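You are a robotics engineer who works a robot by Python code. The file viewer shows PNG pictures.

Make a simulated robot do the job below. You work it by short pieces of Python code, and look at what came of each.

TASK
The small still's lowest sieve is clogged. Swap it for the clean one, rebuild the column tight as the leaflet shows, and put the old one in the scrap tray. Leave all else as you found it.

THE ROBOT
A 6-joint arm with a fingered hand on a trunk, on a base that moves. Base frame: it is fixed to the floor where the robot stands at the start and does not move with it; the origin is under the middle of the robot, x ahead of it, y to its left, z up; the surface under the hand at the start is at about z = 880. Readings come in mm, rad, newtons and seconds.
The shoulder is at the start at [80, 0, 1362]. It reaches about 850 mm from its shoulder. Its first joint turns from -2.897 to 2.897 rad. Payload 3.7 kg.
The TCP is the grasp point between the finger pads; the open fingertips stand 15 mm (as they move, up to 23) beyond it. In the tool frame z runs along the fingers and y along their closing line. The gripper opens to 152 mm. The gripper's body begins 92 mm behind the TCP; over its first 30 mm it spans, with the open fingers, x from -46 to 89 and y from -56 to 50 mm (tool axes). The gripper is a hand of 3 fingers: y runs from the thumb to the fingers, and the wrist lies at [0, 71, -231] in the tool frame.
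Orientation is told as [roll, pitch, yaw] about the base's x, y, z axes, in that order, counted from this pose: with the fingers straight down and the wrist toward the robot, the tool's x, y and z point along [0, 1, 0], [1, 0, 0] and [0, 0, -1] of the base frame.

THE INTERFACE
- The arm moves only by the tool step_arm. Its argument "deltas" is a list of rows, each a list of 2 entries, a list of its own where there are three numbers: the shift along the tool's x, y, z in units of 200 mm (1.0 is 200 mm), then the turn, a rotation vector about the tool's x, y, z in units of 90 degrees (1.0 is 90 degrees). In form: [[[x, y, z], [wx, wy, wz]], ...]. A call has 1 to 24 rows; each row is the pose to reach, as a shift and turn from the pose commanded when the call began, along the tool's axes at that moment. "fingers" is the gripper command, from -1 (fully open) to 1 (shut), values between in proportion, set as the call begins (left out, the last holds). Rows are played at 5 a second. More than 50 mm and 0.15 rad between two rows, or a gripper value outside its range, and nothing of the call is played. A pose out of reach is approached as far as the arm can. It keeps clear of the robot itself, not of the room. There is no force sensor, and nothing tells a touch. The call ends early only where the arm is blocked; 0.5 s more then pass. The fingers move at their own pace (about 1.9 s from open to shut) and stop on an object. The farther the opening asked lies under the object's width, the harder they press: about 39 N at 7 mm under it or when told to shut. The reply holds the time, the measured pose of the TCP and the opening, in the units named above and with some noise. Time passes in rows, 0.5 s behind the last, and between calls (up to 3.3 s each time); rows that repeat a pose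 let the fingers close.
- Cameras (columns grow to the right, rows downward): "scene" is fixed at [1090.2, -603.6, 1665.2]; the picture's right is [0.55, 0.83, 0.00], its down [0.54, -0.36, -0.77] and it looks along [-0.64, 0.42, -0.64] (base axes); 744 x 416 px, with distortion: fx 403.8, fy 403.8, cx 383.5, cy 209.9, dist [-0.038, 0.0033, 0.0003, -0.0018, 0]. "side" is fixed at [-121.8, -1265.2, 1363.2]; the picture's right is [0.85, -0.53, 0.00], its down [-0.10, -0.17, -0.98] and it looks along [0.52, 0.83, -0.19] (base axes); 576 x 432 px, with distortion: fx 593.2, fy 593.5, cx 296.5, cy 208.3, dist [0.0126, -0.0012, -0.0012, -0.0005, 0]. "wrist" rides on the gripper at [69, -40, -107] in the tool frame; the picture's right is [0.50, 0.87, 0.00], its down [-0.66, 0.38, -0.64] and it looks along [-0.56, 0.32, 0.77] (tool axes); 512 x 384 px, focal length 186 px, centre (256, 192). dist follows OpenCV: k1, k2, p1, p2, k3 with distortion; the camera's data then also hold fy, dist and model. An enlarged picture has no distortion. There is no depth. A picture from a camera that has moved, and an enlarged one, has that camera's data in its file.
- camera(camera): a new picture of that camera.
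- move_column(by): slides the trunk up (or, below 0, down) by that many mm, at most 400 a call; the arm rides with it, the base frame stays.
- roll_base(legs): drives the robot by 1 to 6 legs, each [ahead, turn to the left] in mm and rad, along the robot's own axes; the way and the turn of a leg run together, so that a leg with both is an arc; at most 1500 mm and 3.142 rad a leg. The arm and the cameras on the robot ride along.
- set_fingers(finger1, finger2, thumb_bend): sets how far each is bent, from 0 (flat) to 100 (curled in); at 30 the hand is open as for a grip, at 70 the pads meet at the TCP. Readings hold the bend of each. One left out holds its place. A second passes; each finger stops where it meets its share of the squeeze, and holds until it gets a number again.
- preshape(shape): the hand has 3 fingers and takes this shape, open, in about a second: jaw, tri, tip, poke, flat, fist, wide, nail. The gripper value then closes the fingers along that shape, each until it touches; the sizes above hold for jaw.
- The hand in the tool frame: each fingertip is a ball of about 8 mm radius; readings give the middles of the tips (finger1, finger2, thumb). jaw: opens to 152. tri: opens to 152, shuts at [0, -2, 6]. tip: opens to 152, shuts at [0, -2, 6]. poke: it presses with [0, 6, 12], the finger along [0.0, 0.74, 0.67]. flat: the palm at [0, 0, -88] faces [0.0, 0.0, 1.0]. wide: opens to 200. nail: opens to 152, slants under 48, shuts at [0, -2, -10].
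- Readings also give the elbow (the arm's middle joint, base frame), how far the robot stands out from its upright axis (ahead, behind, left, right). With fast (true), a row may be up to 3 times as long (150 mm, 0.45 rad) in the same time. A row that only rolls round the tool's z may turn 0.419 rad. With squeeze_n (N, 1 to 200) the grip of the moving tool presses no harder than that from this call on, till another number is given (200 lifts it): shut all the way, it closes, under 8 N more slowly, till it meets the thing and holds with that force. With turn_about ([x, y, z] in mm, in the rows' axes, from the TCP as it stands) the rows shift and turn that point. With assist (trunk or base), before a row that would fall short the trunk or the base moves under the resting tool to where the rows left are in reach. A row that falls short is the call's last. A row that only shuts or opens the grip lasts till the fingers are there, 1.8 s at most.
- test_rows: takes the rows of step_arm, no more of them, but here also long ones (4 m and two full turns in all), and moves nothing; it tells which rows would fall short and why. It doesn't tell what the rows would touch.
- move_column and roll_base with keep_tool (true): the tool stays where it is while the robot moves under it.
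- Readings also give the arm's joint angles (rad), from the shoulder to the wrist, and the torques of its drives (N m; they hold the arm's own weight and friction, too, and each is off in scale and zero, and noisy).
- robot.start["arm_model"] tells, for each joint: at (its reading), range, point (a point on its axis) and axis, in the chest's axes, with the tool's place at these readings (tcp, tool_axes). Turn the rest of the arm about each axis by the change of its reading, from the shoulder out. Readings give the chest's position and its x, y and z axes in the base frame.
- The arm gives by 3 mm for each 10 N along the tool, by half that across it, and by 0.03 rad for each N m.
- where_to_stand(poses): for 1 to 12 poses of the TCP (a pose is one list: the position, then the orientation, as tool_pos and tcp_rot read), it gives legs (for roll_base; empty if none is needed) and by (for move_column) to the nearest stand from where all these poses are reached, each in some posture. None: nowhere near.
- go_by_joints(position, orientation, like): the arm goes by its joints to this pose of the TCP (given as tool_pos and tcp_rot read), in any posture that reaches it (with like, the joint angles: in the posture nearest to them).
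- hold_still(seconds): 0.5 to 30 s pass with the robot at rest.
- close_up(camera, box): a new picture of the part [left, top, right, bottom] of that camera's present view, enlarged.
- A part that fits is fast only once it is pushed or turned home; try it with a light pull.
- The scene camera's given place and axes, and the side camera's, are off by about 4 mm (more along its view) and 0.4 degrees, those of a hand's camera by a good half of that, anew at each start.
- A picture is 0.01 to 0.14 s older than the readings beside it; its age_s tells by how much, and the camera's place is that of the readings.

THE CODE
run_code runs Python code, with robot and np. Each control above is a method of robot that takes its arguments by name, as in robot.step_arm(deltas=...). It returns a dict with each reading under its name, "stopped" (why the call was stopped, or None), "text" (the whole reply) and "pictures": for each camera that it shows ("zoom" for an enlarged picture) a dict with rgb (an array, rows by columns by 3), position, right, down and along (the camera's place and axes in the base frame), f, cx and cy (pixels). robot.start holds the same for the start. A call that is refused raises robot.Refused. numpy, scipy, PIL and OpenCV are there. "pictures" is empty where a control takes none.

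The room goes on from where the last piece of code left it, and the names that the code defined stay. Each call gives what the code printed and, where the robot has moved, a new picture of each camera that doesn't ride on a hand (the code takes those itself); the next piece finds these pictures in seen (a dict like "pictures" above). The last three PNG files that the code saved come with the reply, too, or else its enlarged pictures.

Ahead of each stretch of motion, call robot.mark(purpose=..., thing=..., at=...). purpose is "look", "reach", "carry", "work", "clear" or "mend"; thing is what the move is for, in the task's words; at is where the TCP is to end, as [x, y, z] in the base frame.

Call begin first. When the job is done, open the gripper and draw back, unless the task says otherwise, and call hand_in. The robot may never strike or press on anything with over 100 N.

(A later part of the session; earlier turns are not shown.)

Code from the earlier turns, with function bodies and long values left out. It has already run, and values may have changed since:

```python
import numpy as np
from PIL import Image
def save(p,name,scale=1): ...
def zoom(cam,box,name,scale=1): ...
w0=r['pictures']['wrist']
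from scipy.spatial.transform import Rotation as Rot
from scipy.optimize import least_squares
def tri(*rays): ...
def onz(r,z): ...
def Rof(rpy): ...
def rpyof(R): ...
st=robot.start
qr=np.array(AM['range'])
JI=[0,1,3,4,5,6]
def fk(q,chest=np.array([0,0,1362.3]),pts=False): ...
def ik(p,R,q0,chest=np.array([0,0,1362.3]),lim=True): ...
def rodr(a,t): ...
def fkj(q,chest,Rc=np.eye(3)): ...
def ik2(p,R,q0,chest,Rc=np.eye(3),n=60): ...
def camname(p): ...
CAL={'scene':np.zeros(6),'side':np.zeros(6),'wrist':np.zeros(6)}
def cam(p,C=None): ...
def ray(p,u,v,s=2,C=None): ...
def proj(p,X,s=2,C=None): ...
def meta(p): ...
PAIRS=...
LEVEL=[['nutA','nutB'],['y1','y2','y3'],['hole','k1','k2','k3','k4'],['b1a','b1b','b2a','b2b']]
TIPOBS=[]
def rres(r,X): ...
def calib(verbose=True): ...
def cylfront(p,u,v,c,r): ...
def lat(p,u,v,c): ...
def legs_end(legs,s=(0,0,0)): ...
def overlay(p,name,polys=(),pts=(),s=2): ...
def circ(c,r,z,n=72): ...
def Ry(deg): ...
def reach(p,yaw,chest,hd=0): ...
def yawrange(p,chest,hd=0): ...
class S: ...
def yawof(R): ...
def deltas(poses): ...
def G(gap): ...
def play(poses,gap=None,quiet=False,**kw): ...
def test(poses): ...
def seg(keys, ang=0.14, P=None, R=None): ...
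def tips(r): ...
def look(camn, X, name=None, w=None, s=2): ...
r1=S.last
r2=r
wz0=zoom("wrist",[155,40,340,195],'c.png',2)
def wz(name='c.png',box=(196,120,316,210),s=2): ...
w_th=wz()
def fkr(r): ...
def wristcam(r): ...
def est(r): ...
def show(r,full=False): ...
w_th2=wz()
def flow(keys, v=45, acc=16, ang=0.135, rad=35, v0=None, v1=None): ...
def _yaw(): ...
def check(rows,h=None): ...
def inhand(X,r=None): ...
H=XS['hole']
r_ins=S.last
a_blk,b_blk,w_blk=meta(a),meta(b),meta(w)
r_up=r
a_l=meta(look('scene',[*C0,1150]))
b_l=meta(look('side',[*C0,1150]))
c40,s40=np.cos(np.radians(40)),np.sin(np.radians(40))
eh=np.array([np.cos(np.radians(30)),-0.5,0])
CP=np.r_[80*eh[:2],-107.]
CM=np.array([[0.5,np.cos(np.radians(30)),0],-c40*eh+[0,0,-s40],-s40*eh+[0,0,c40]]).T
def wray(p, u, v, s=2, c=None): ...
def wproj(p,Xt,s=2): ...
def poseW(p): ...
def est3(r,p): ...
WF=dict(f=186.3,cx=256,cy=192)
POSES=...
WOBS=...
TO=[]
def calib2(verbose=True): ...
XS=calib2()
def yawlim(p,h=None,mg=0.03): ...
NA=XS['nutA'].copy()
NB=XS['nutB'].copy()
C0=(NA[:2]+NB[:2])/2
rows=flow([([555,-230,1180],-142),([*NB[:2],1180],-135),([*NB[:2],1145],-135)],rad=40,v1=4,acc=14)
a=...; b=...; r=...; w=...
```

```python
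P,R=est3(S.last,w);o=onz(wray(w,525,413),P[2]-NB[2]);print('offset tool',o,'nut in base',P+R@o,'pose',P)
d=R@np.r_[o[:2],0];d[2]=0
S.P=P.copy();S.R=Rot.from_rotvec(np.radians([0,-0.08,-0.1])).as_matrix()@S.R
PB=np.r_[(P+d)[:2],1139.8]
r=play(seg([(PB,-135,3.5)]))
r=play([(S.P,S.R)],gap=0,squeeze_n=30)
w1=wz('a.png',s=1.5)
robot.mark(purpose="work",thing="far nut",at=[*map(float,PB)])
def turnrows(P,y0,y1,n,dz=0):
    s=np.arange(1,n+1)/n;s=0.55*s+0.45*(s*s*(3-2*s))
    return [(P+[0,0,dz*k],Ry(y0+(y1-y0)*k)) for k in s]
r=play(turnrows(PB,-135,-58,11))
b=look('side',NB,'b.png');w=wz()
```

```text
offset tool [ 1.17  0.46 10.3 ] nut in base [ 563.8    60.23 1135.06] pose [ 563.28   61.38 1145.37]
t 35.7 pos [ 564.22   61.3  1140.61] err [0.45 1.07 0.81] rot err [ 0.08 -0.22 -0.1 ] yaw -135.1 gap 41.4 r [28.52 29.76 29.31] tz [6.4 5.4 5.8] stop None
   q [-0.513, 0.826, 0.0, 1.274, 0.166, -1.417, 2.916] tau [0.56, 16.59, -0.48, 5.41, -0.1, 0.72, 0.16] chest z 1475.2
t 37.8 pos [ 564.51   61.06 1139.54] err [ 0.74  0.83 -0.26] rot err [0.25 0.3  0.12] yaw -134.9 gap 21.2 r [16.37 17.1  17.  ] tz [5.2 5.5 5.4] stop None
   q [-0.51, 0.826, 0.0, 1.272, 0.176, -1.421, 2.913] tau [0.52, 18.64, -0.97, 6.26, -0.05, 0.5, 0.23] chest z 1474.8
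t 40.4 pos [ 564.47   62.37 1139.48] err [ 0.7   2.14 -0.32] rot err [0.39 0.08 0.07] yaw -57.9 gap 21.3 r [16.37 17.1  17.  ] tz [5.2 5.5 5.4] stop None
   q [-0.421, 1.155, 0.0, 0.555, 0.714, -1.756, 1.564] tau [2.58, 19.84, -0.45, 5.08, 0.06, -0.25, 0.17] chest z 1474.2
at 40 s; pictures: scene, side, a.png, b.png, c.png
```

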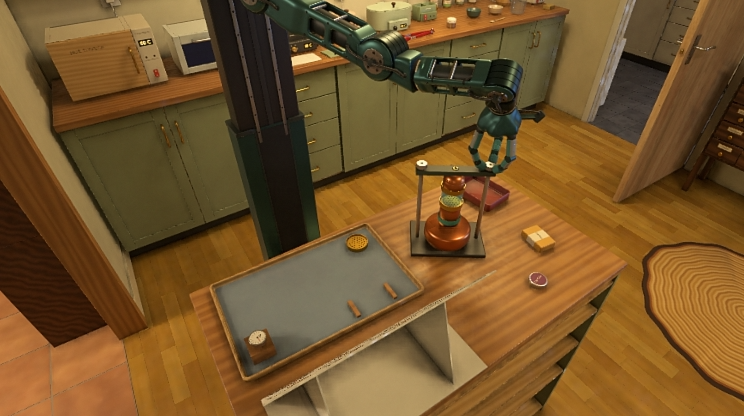

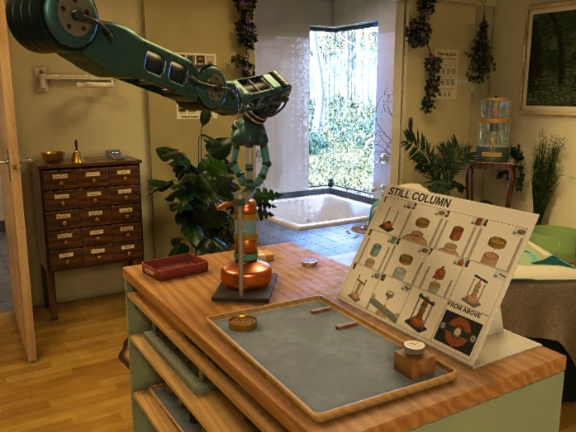

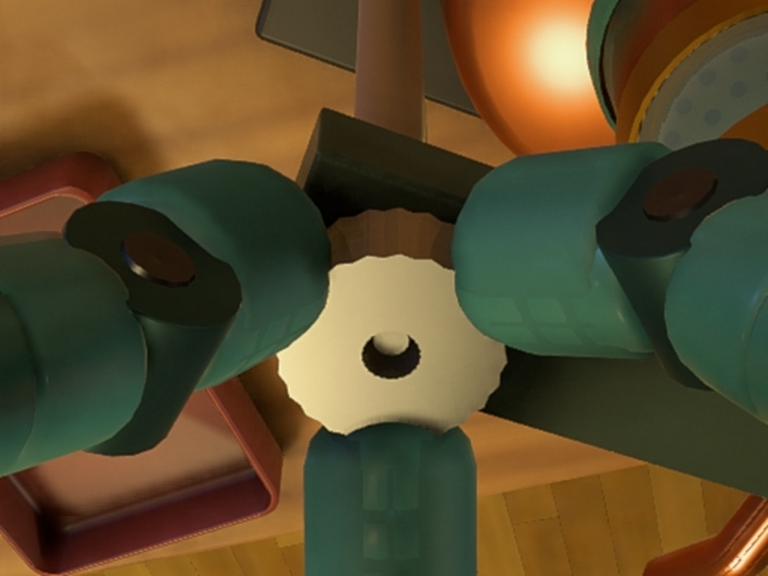

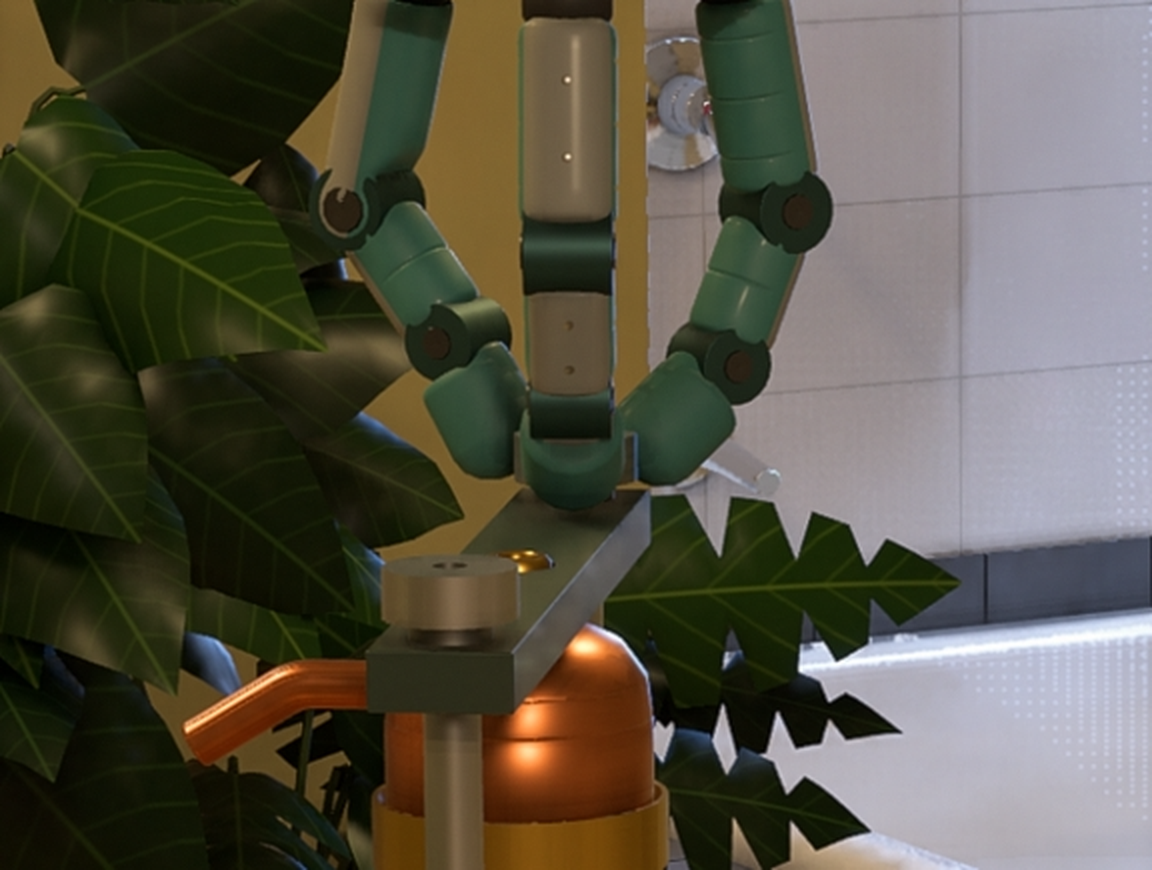

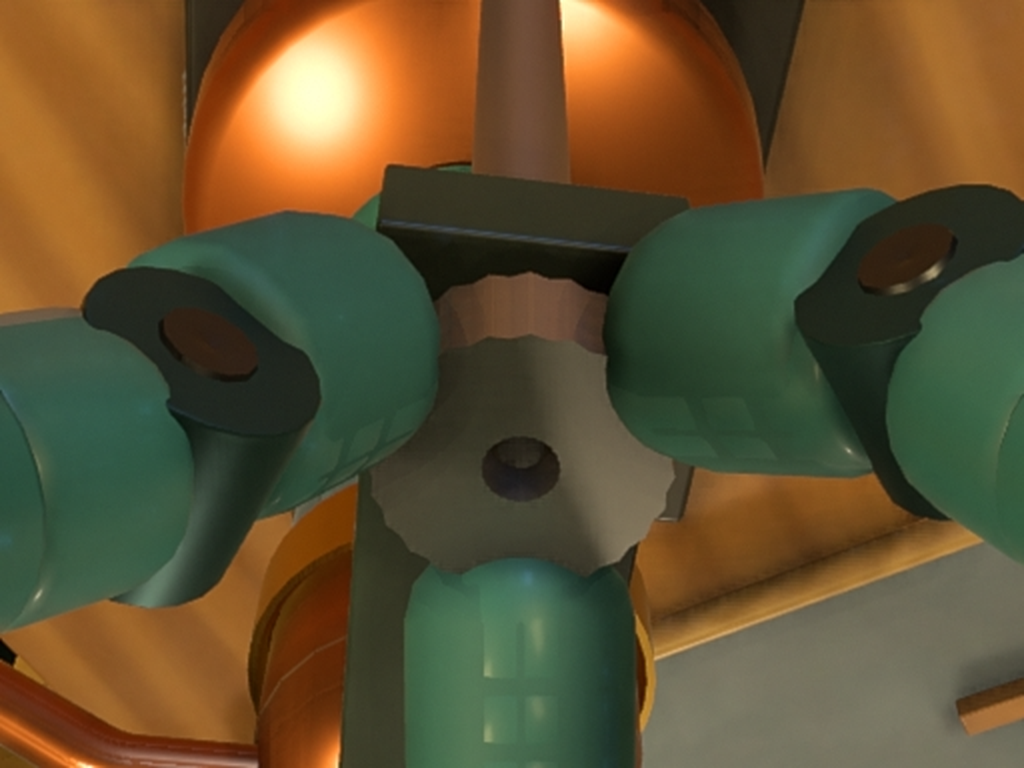

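```python
b0=b
r=play([(S.P,S.R)]+turnrows(PB,-58,-135,5),gap=38)
b=look('side',NB,'b.png');w=wz('c.png');a=look('scene',NB,'a.png')
```

```text
t 43.6 pos [ 564.68   59.75 1139.83] err [ 0.91 -0.48  0.03] rot err [-0.   -0.    0.24] yaw -134.8 gap 40.0 r [27.34 26.26 27.62] tz [6.4 5.7 6.1] stop None
   q [-0.51, 0.824, 0.0, 1.274, 0.173, -1.419, 2.908] tau [1.02, 15.74, -0.75, 5.36, -0.12, 0.7, 0.17] chest z 1475.3
at 44 s; pictures: scene, side, b.png, c.png, a.png
```

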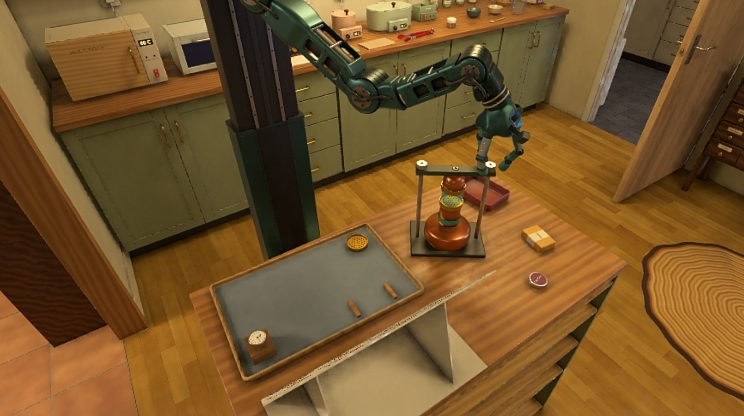

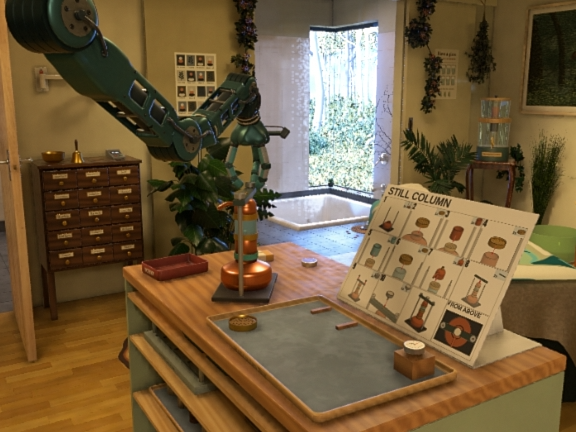

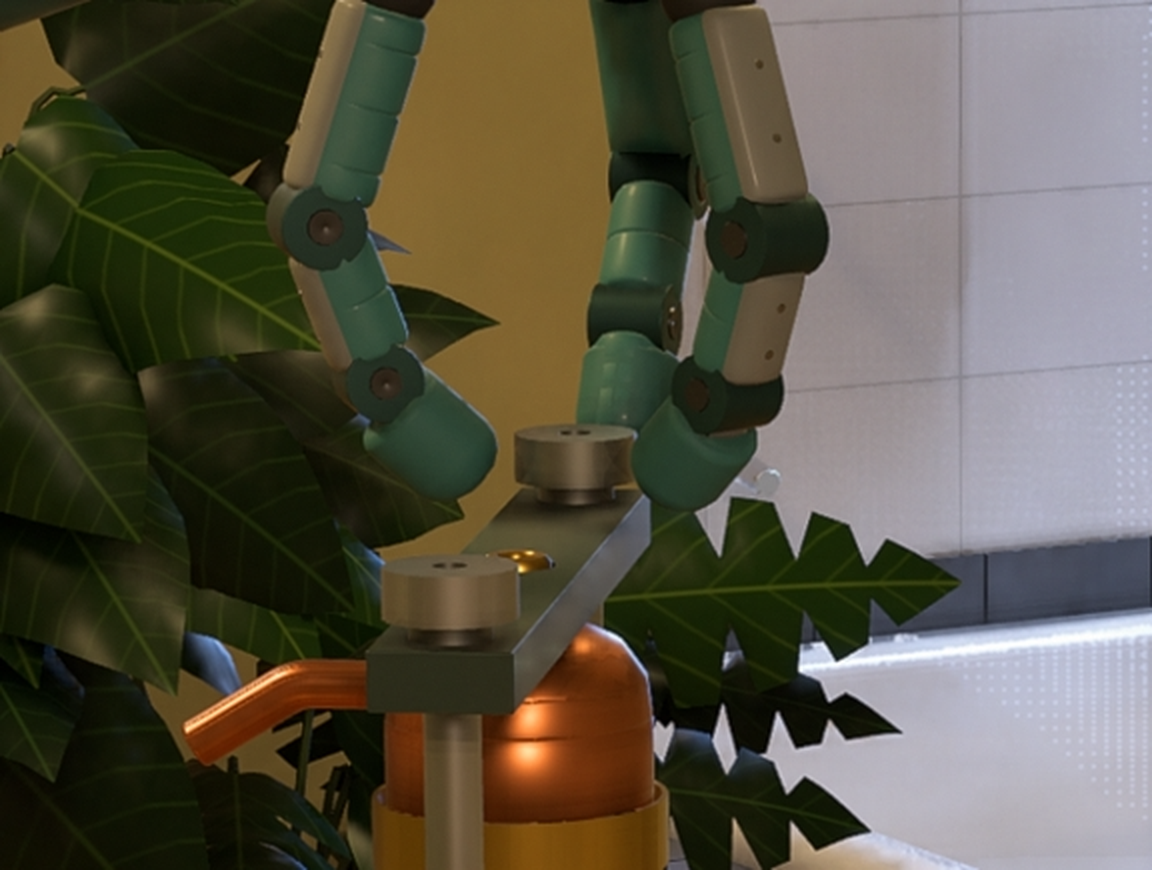

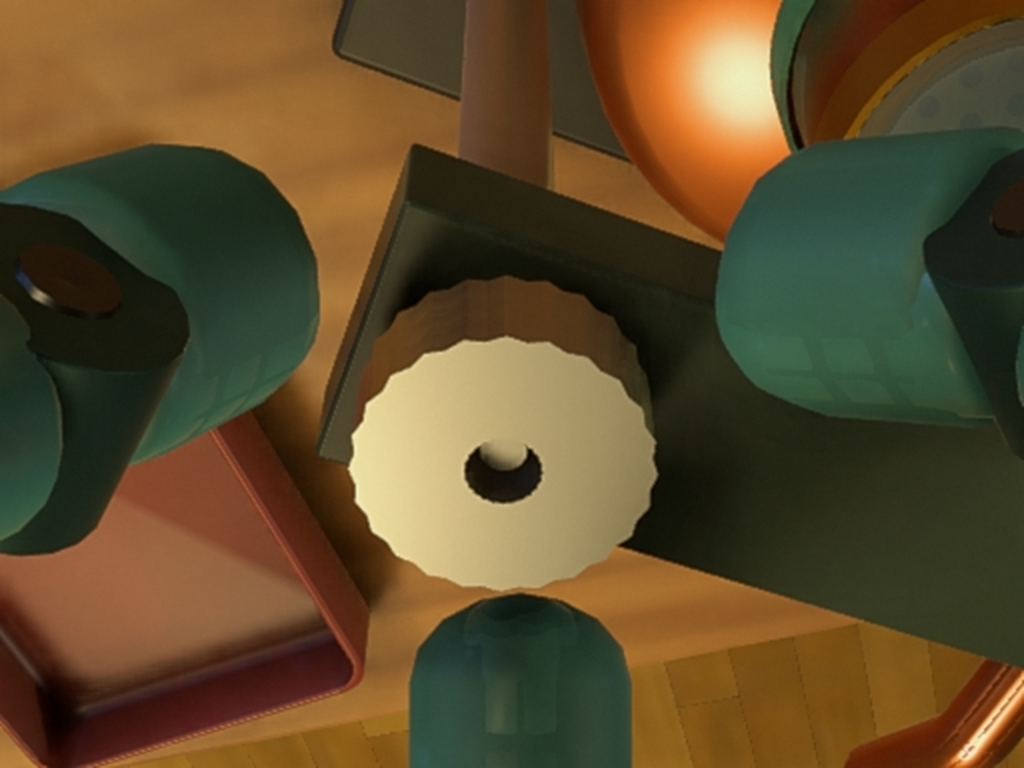

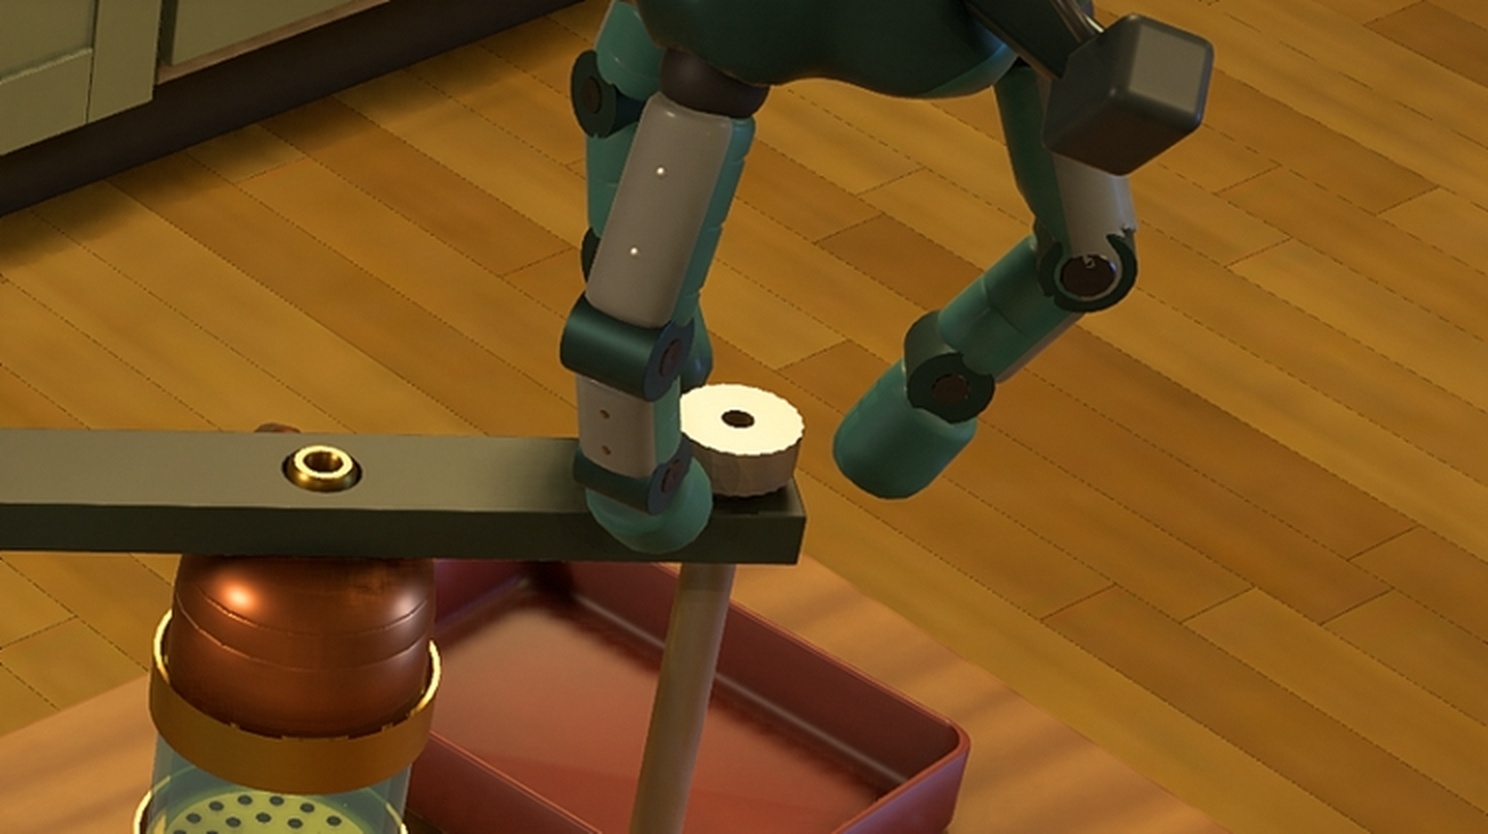

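```python
import cv2
def gray(p): return cv2.cvtColor(np.asarray(p['rgb']).astype(np.uint8),cv2.COLOR_RGB2GRAY).astype(np.float32)
def crop(p,box,k=4):
    im=Image.fromarray(np.asarray(p['rgb']).astype(np.uint8));l,t,r_,b_=[x/2 for x in box]
    return im.resize((int((r_-l)*k),int((b_-t)*k)),Image.BICUBIC,box=(l,t,r_,b_))
def sheet(ims,name,cols=4):
    w_=max(i.width for i in ims);h_=max(i.height for i in ims);rows_=(len(ims)+cols-1)//cols
    o=Image.new('RGB',(w_*min(cols,len(ims)),h_*rows_))
    for i,im in enumerate(ims): o.paste(im,((i%cols)*w_,(i//cols)*h_))
    o.save(name)
def holepx(p,guess,rad=22):
    # centre of the dark bore in the bright nut top (scene picture), in x2 pixels
    g=gray(p);u0,v0=int(guess[0]/2),int(guess[1]/2);h=int(rad/2)+3
    q=g[v0-h:v0+h+1,u0-h:u0+h+1];hi=np.median(np.r_[q[0],q[-1]]);wt=np.clip((hi*0.85-q)/(hi*0.85-q.min()),0,0.7)
    vv,uu=np.mgrid[-h:h+1,-h:h+1];return (u0+0.5+(wt*uu).sum()/wt.sum())*2,(v0+0.5+(wt*vv).sum()/wt.sum())*2
def nutz(N,zguess):
    p=look('scene',N);u,v=holepx(p,proj(p,[N[0],N[1],zguess]));return lat(p,u,v,N[:2]),p
def nutz2(p,N,zguess):
    u,v=proj(p,[N[0],N[1],zguess]);u,v=holepx(p,(u,v));u,v=holepx(p,(u,v));o,d=ray(p,u,v);t=((N[:2]-o[:2])@d[:2])/(d[:2]@d[:2]);return o[2]+t*d[2]
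print('after 1',nutz2(a,NB,1135.3))
turned=77;zB=1139.8;ims=[crop(b0,(470,390,690,560))];wims=[]
for k in range(3):
    zB+=0.25
    r=play([(S.P,S.R)]+turnrows(S.P.copy(),-135,-58,7)+[(S.P+[0,0,1.5],Ry(-58))],gap=0,squeeze_n=22);turned+=77
    ims.append(crop(look('side',NB),(470,390,690,560)));wims.append(crop(wz(None),(300,130,740,620),1.7))
    if k<2:
        r=play([(S.P,S.R)]+turnrows(np.r_[PB[:2],zB],-58,-135,9),gap=38,quiet=True)
        print('turned',turned,'nut top',nutz2(look('scene',NB),NB,1135.3+turned/360))
sheet(ims,'a.png',2);sheet(wims,'b.png',3)
```

```text
after 1 1135.4847626476753
t 46.5 pos [ 564.91   60.85 1140.25] err [ 1.14  0.63 -1.05] rot err [0.16 0.2  0.37] yaw -57.6 gap 23.1 r [16.64 17.56 18.3 ] tz [5.4 4.8 4.7] stop None
   q [-0.421, 1.168, 0.0, 0.527, 0.709, -1.751, 1.552] tau [1.47, 20.7, -0.69, 5.68, 0.44, -0.65, 0.38] chest z 1475.2
Traceback (most recent call last):
  File "code33", line 26, in <module>
    ims.append(crop(look('side',NB),(470,390,690,560)));wims.append(crop(wz(None),(300,130,740,620),1.7))
                                                                         ~~^^^^^^
  File "code23", line 6, in wz
    def wz(name='c.png',box=(196,120,316,210),s=2): return zoom('wrist',list(box),name,s)
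                                                           ~~~~^^^^^^^^^^^^^^^^^^^^^^^^^^
  File "code2", line 3, in zoom
    r=robot.close_up(camera=cam,box=box); p=r['pictures']['zoom']; save(p,name,scale); return p
                                                                   ~~~~^^^^^^^^^^^^^^
  File "code1", line 9, in save
    im.save(name)
    ~~~~~~~^^^^^^
ValueError: unknown file extension:
at 46 s; pictures: scene, side, 120_zoom.png, 121_zoom.png
```

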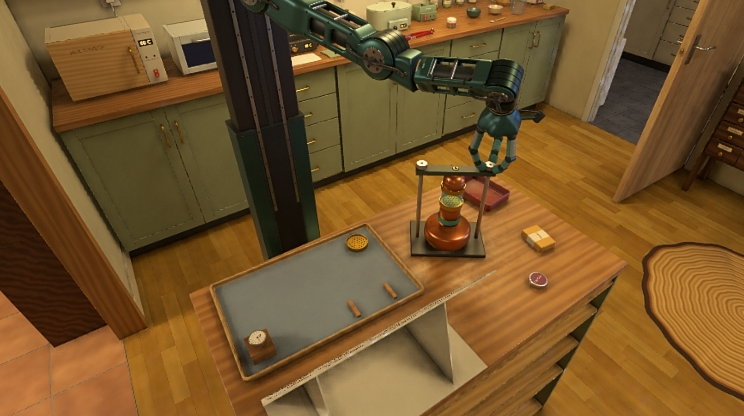

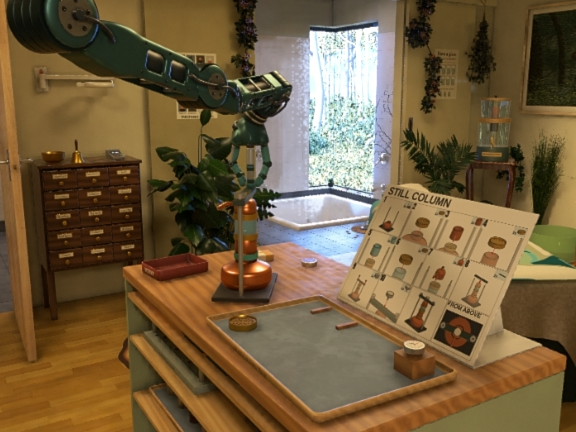

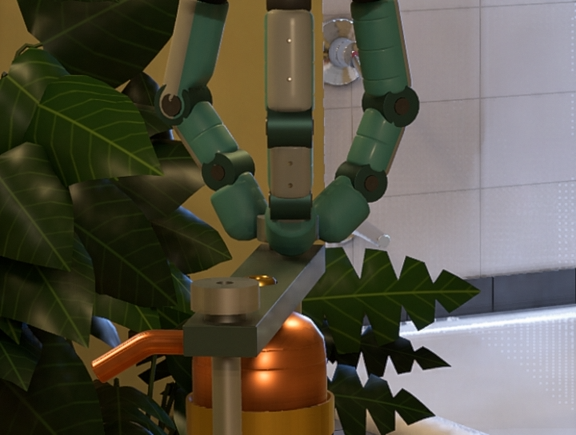

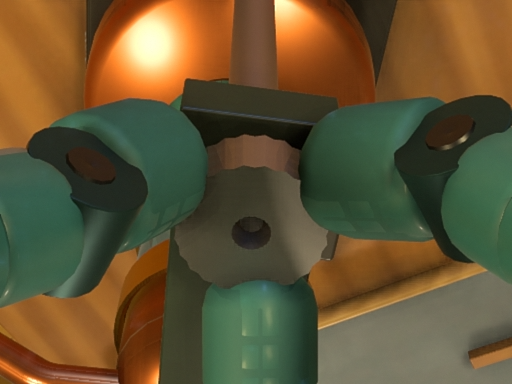

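```python
def save(p,name,scale=1):
    if not name: return
    im=Image.fromarray(np.asarray(p['rgb']).astype(np.uint8))
    if scale!=1: im=im.resize((int(im.width*scale),int(im.height*scale)),Image.LANCZOS)
    im.save(name)
PBc=PB+[-0.8,0.1,0]
def back(P,y0,y1,gap=38,n=9): return play([(S.P,S.R)]+turnrows(np.array(P,float),y0,y1,n),gap=gap,quiet=True)
for k in range(3):
    zB=1139.8+turned/360*1.1
    r=back(np.r_[PBc[:2],zB],-58,-135,n=12)
    print('turned',turned,'nut top',nutz2(look('scene',NB),NB,1135.3+turned/360),'hand',est(r)[0])
    r=play([(S.P,S.R)]+turnrows(S.P.copy(),-135,-58,7)+[(S.P+[0,0,1.5],Ry(-58))],gap=0,squeeze_n=22);turned+=77
    ims.append(crop(look('side',NB),(470,390,690,560)));wims.append(crop(wz(None),(300,130,740,620),1.7))
    if est(r)[0][2]-S.P[2]>-0.2: print('maybe free');break
sheet(ims,'a.png',3);sheet(wims,'b.png',3)
```

```text
turned 154 nut top 1135.5710973805908 hand [ 564.07   58.82 1140.78]
t 53.0 pos [ 565.7    61.35 1139.18] err [ 2.72  1.02 -2.59] rot err [0.1  0.09 0.35] yaw -57.6 gap 23.3 r [16.45 17.24 19.7 ] tz [5.  4.7 5. ] stop None
   q [-0.422, 1.154, 0.0, 0.56, 0.709, -1.763, 1.564] tau [1.04, 20.3, -0.84, 5.66, 1.04, -1.09, 0.49] chest z 1473.9
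turned 231 nut top 1135.8301020512222 hand [ 563.2    59.48 1141.37]
t 59.6 pos [ 565.75   59.55 1141.52] err [ 2.78 -0.78 -0.48] rot err [0.26 0.13 0.36] yaw -57.6 gap 22.3 r [15.8  17.27 20.7 ] tz [4.9 6.3 5.3] stop None
   q [-0.419, 1.159, 0.0, 0.553, 0.712, -1.763, 1.559] tau [-1.03, 20.39, -0.74, 5.26, 1.36, -0.77, 0.4] chest z 1474.7
turned 308 nut top 1135.95956047122 hand [ 564.28   59.05 1141.57]
t 66.1 pos [ 563.92   61.61 1140.71] err [ 0.95  1.28 -1.53] rot err [0.14 0.1  0.28] yaw -57.7 gap 21.5 r [17.09 17.26 19.3 ] tz [5.8 6.9 5.6] stop None
   q [-0.421, 1.155, 0.0, 0.559, 0.71, -1.763, 1.564] tau [1.63, 19.1, -0.13, 4.38, 0.3, -0.69, 0.39] chest z 1474.1
at 66 s; pictures: scene, side, a.png, b.png
```

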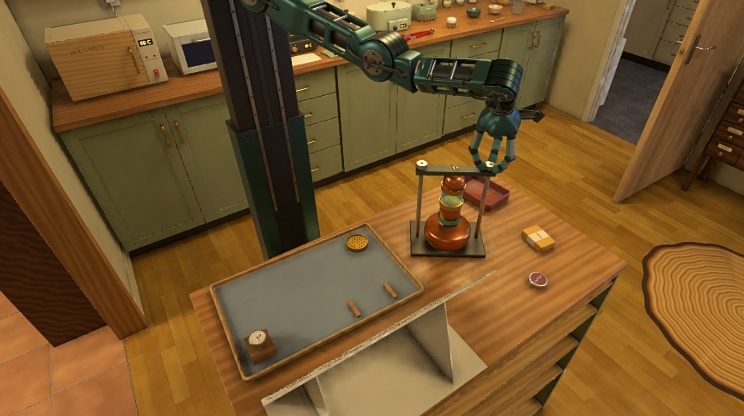

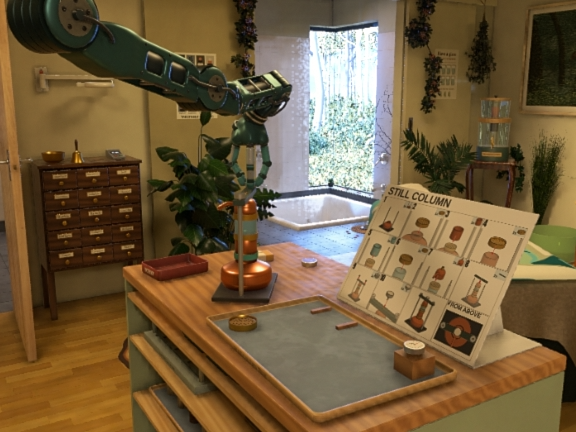

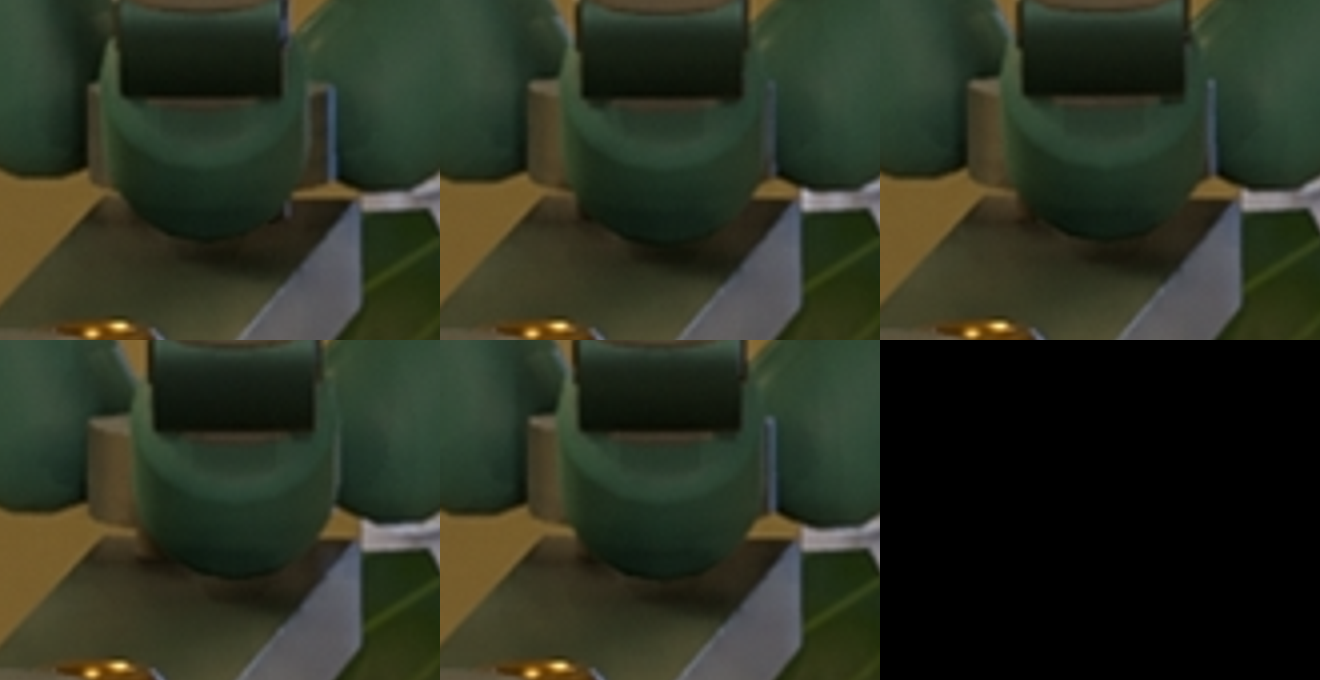

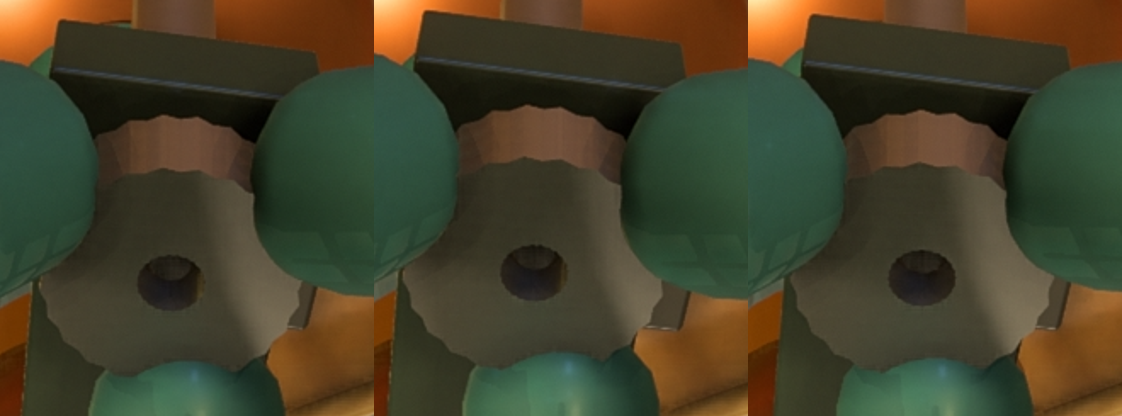

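```python
def turn2(Pa,Pb,y0,y1,n=None):
    n=n or int(np.ceil(abs(np.radians(y1-y0))/0.146))
    return [(np.array(Pa,float)+(np.array(Pb,float)-Pa)*k,Ry(y0+(y1-y0)*k)) for k in np.arange(1,n+1)/n]
def wnut(ztop):
    # nut bore in the wrist picture -> offset in the tool frame
    p=wz(None);P,R=est3(S.last,p);g=wproj(p,[0,0,P[2]-ztop])
    u,v=holepx(p,g,rad=70);return p,(u,v),P,R
ims=[];wims=[]
for k in range(3):
    zB=1139.6+turned/360*0.8
    Pa=np.r_[PB[:2]+[0,1.2],zB];Pb=np.r_[PB[:2]+[0.3,-0.6],zB+1.8]
    r=play([(S.P,S.R)]+turn2(S.P,Pa,-58,-135),gap=38,quiet=True)
    print('turned',turned,'nut top',nutz2(look('scene',NB),NB,1135.3+turned/450),'hand',est(r)[0])
    r=play([(S.P,S.R)]+turn2(Pa,Pb,-135,-58),gap=0,squeeze_n=20);turned+=77
    ims.append(crop(look('side',NB),(470,390,690,560)));wims.append(crop(wz(None),(300,130,740,620),1.7))
    if est(r)[0][2]-S.P[2]>-0.3: print('maybe free');break
sheet(ims,'a.png',3);sheet(wims,'b.png',3)
```

```text
turned 385 nut top 1136.276042790062 hand [ 565.44   60.   1141.  ]
t 72.7 pos [ 563.91   62.19 1140.41] err [-0.17  2.56 -1.85] rot err [ 0.35 -0.17  0.31] yaw -57.7 gap 20.9 r [16.82 18.51 17.2 ] tz [5.2 6.2 5. ] stop None
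   q [-0.421, 1.155, 0.0, 0.557, 0.712, -1.758, 1.56] tau [3.69, 20.63, -1.02, 5.7, -0.36, -0.58, 0.26] chest z 1475.0
turned 462 nut top 1136.4218950225127 hand [ 564.86   60.44 1140.92]
t 79.5 pos [ 564.95   61.43 1140.82] err [ 0.88  1.8  -1.6 ] rot err [0.32 0.21 0.17] yaw -57.8 gap 23.0 r [15.64 18.17 18.3 ] tz [4.4 5.8 4.7] stop None
   q [-0.419, 1.164, 0.0, 0.539, 0.714, -1.754, 1.557] tau [4.26, 19.82, -0.93, 5.38, -0.16, -0.45, 0.3] chest z 1474.4
turned 539 nut top 1136.4623741164537 hand [ 564.4    60.66 1141.74]
t 86.0 pos [ 562.96   62.27 1141.04] err [-1.11  2.64 -1.55] rot err [0.45 0.11 0.27] yaw -57.7 gap 19.4 r [16.97 18.09 17.41] tz [5.  6.2 6.4] stop None
   q [-0.421, 1.154, 0.0, 0.565, 0.716, -1.765, 1.567] tau [3.56, 20.03, -1.61, 5.46, -0.42, -0.53, 0.37] chest z 1473.7
at 86 s; pictures: scene, side, a.png, b.png
```

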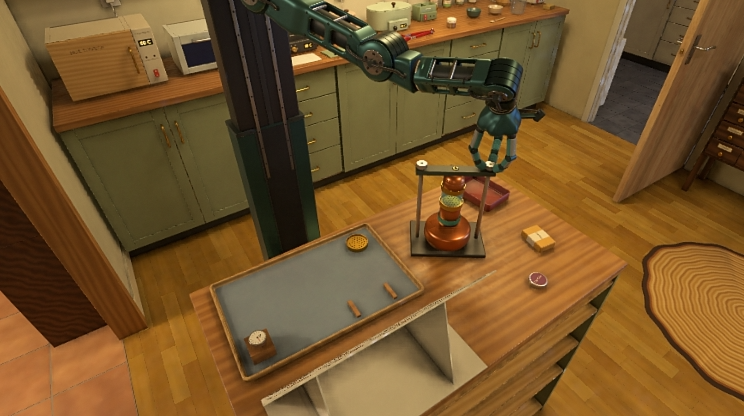

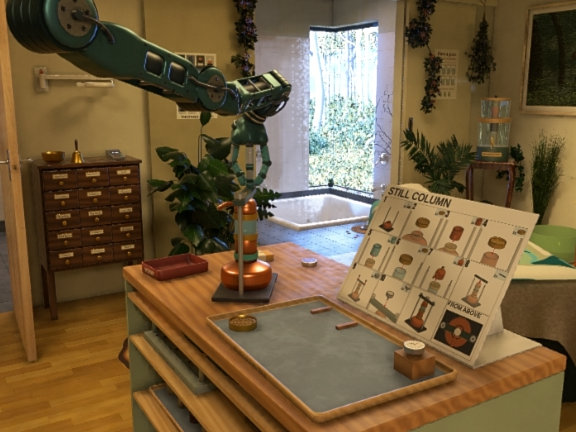

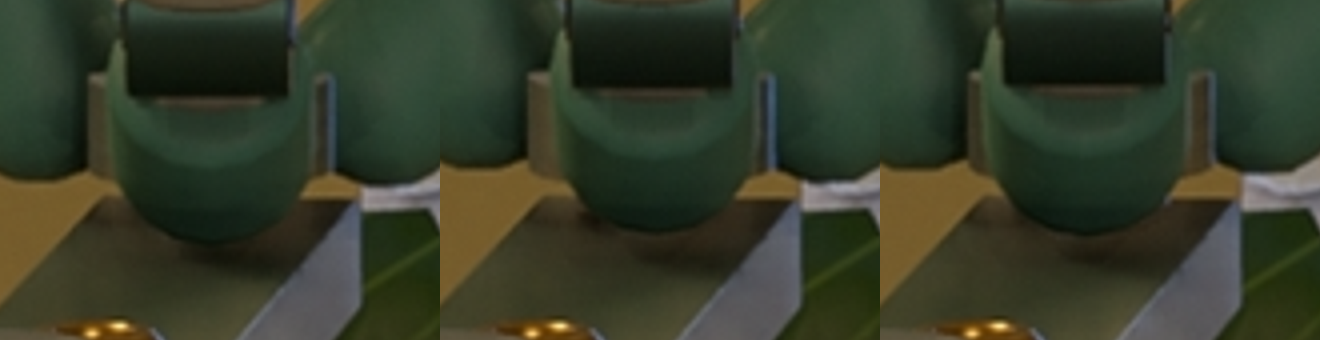

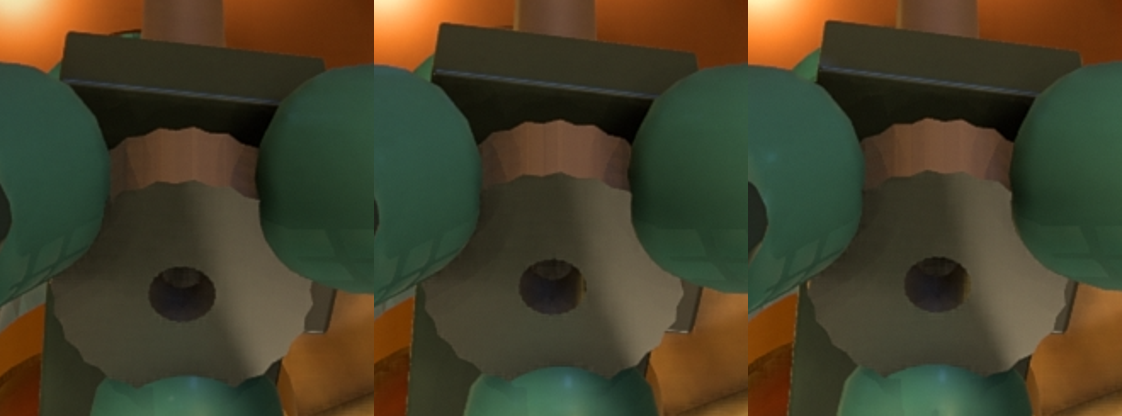

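```python
def nutzm(N,zg,n=3): return np.mean([nutz2(look('scene',N),N,zg) for i in range(n)])
ims=[];wims=[]
for k in range(3):
    zB=1139.6+turned/360*0.8
    Pa=np.r_[PB[:2]+[0,1.2],zB];Pb=np.r_[PB[:2]+[0.3,1.4],zB+1.8]
    r=play([(S.P,S.R)]+turn2(S.P,Pa,-58,-135),gap=38,quiet=True)
    print('turned',turned,'nut top',nutzm(NB,1135.3+turned/450),'hand',est(r)[0])
    r=play([(S.P,S.R)]+turn2(Pa,Pb,-135,-58),gap=0,squeeze_n=20);turned+=77
    ims.append(crop(look('side',NB),(470,390,690,560)));wims.append(crop(wz(None),(300,130,740,620),1.7))
    if est(r)[0][2]-S.P[2]>-0.3: print('maybe free');break
sheet(ims,'a.png',3);sheet(wims,'b.png',3)
```

```text
turned 616 nut top 1136.752971195103 hand [ 565.21   61.64 1142.25]
t 93.0 pos [ 564.93   61.57 1142.35] err [ 0.86 -0.06 -0.42] rot err [0.11 0.25 0.11] yaw -57.9 gap 20.9 r [16.75 18.76 17.61] tz [4.9 6.8 5.6] stop None
   q [-0.421, 1.173, 0.0, 0.522, 0.709, -1.749, 1.557] tau [2.19, 20.19, -0.53, 6.23, 0.04, 0.04, 0.2] chest z 1475.1
turned 693 nut top 1136.9123673935667 hand [ 564.33   59.62 1141.64]
t 100.0 pos [ 565.27   61.65 1142.03] err [ 1.2   0.02 -0.91] rot err [ 0.09  0.12 -0.06] yaw -58.1 gap 22.8 r [15.98 18.75 17.8 ] tz [6.7 4.6 5.4] stop None
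   q [-0.422, 1.171, 0.0, 0.527, 0.707, -1.747, 1.56] tau [0.88, 21.89, -0.18, 5.76, 0.44, -0.11, 0.16] chest z 1475.1
turned 770 nut top 1137.084278943 hand [ 564.46   61.07 1141.12]
t 107.1 pos [ 565.43   61.94 1141.45] err [ 1.36  0.31 -1.66] rot err [-0.07  0.42  0.3 ] yaw -57.7 gap 21.3 r [16.26 19.95 16.31] tz [5.4 4.5 5. ] stop None
   q [-0.422, 1.192, 0.0, 0.478, 0.705, -1.735, 1.541] tau [1.8, 21.61, -0.64, 5.61, 0.04, 0.04, 0.07] chest z 1474.6
at 107 s; pictures: scene, side, a.png, b.png
```

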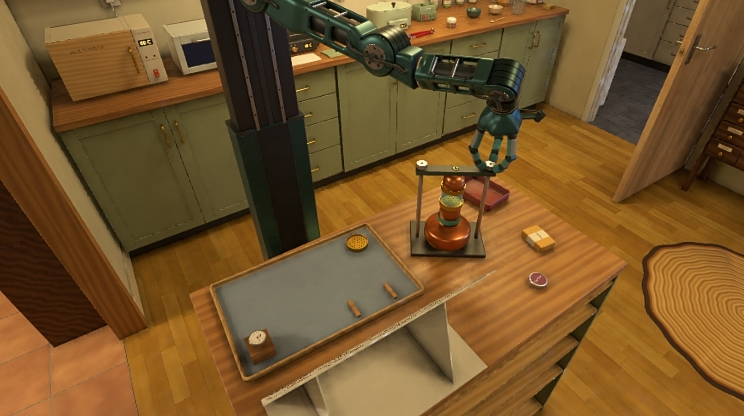

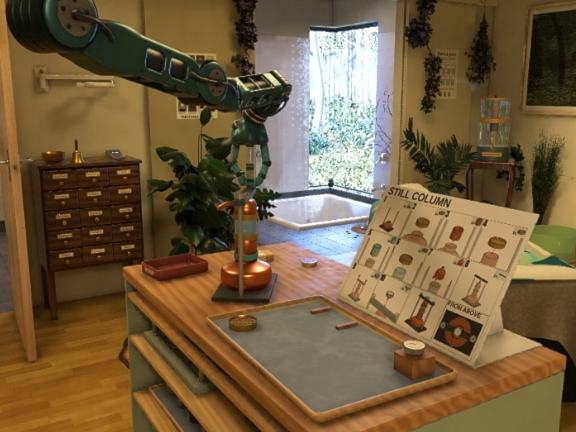

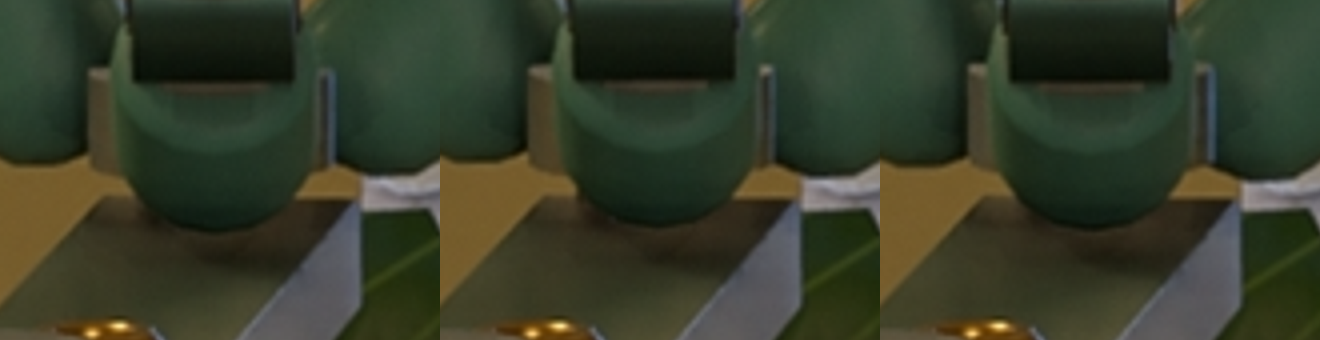

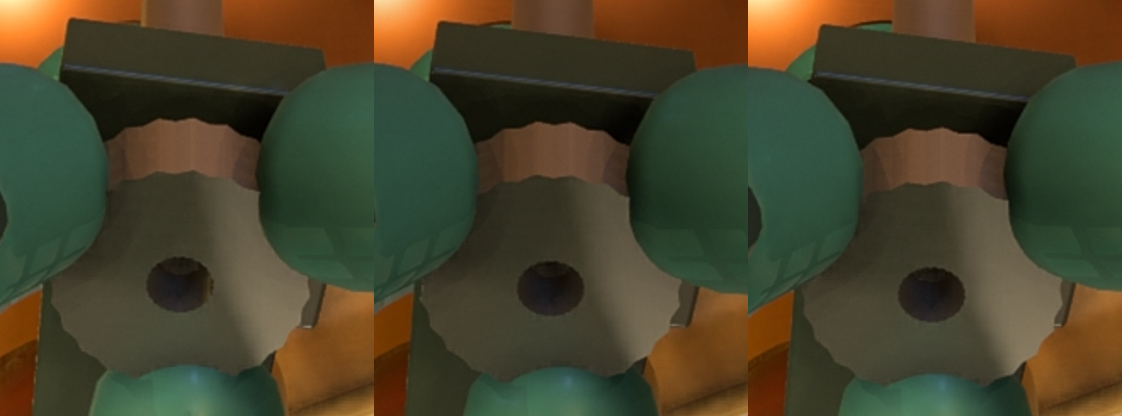

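```python
def nutedge(p,N):
    # height of the knurl's left strip in the side picture (top edge, bottom edge), x2 px
    g=gray(p);u,v=proj(p,[N[0],N[1],1131]);u0=int(round((u-61+4)/2));return g[int(v/2)-22:int(v/2)+12,u0:u0+2].mean(1)
hist=[(770,1137.08)]
ims=[];wims=[]
for k in range(4):
    zB=1139.6+turned/360*0.85
    Pa=np.r_[PB[:2]+[0,1.2],zB];Pb=np.r_[PB[:2]+[0.5,1.4],zB+2.0]
    r=play([(S.P,S.R)]+turn2(S.P,Pa,-58,-135),gap=38,quiet=True)
    zt=nutzm(NB,1135.3+turned/430);hist.append((turned,zt))
    print('turned',turned,'nut top',zt,'expected',1135.27+turned*0.00236,'hand',est(r)[0])
    if abs(zt-(1135.27+turned*0.00236))>0.25: print('off trend');break
    r=play([(S.P,S.R)]+turn2(Pa,Pb,-135,-58),gap=0,squeeze_n=20);turned+=77
    ims.append(crop(look('side',NB),(470,390,690,560)));wims.append(crop(wz(None),(300,130,740,620),1.7))
    if est(r)[0][2]-S.P[2]>-0.2: print('maybe free');break
if ims: sheet(ims,'a.png',4);sheet(wims,'b.png',4)
```

```text
turned 847 nut top 1137.3398835182093 expected 1137.26892 hand [ 564.66   60.01 1142.38]
t 114.1 pos [ 564.28   62.05 1142.74] err [ 0.01  0.42 -0.86] rot err [0.08 0.15 0.18] yaw -57.8 gap 20.7 r [17.81 18.58 18.01] tz [6.2 5.4 5.7] stop None
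   q [-0.421, 1.169, 0.0, 0.532, 0.709, -1.752, 1.559] tau [2.12, 21.39, -0.05, 6.35, 0.24, 0.02, 0.1] chest z 1475.5
turned 924 nut top 1137.4798325273214 expected 1137.45064 hand [ 565.2    59.8  1141.86]
t 120.8 pos [ 564.1    62.06 1142.08] err [-0.17  0.43 -1.7 ] rot err [0.26 0.35 0.13] yaw -57.9 gap 21.6 r [16.55 20.1  17.31] tz [4.8 4.9 5.8] stop None
   q [-0.421, 1.176, 0.0, 0.517, 0.712, -1.747, 1.555] tau [2.25, 22.26, -0.93, 5.98, 0.11, 0.09, 0.04] chest z 1475.5
turned 1001 nut top 1137.8647110245176 expected 1137.63236 hand [ 564.31   61.26 1142.4 ]
t 127.8 pos [ 565.51   61.7  1141.75] err [ 1.24  0.07 -2.21] rot err [-0.27  0.14  0.02] yaw -58.0 gap 23.8 r [15.61 17.82 18.5 ] tz [4.5 5.6 6.2] stop None
   q [-0.424, 1.18, 0.0, 0.511, 0.703, -1.744, 1.557] tau [2.39, 23.01, 0.2, 6.99, 0.64, 0.08, 0.09] chest z 1473.9
turned 1078 nut top 1137.9155996023655 expected 1137.8140799999999 hand [ 564.01   61.05 1142.69]
t 134.7 pos [ 564.71   61.92 1141.67] err [ 0.43  0.29 -2.47] rot err [0.08 0.23 0.13] yaw -57.9 gap 21.6 r [17.22 19.14 17.  ] tz [6.3 4.7 6.2] stop None
   q [-0.422, 1.173, 0.0, 0.525, 0.709, -1.751, 1.559] tau [1.99, 22.98, 0.21, 7.11, 0.2, 0.13, 0.05] chest z 1473.6
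at 135 s; pictures: scene, side, a.png, b.png
```

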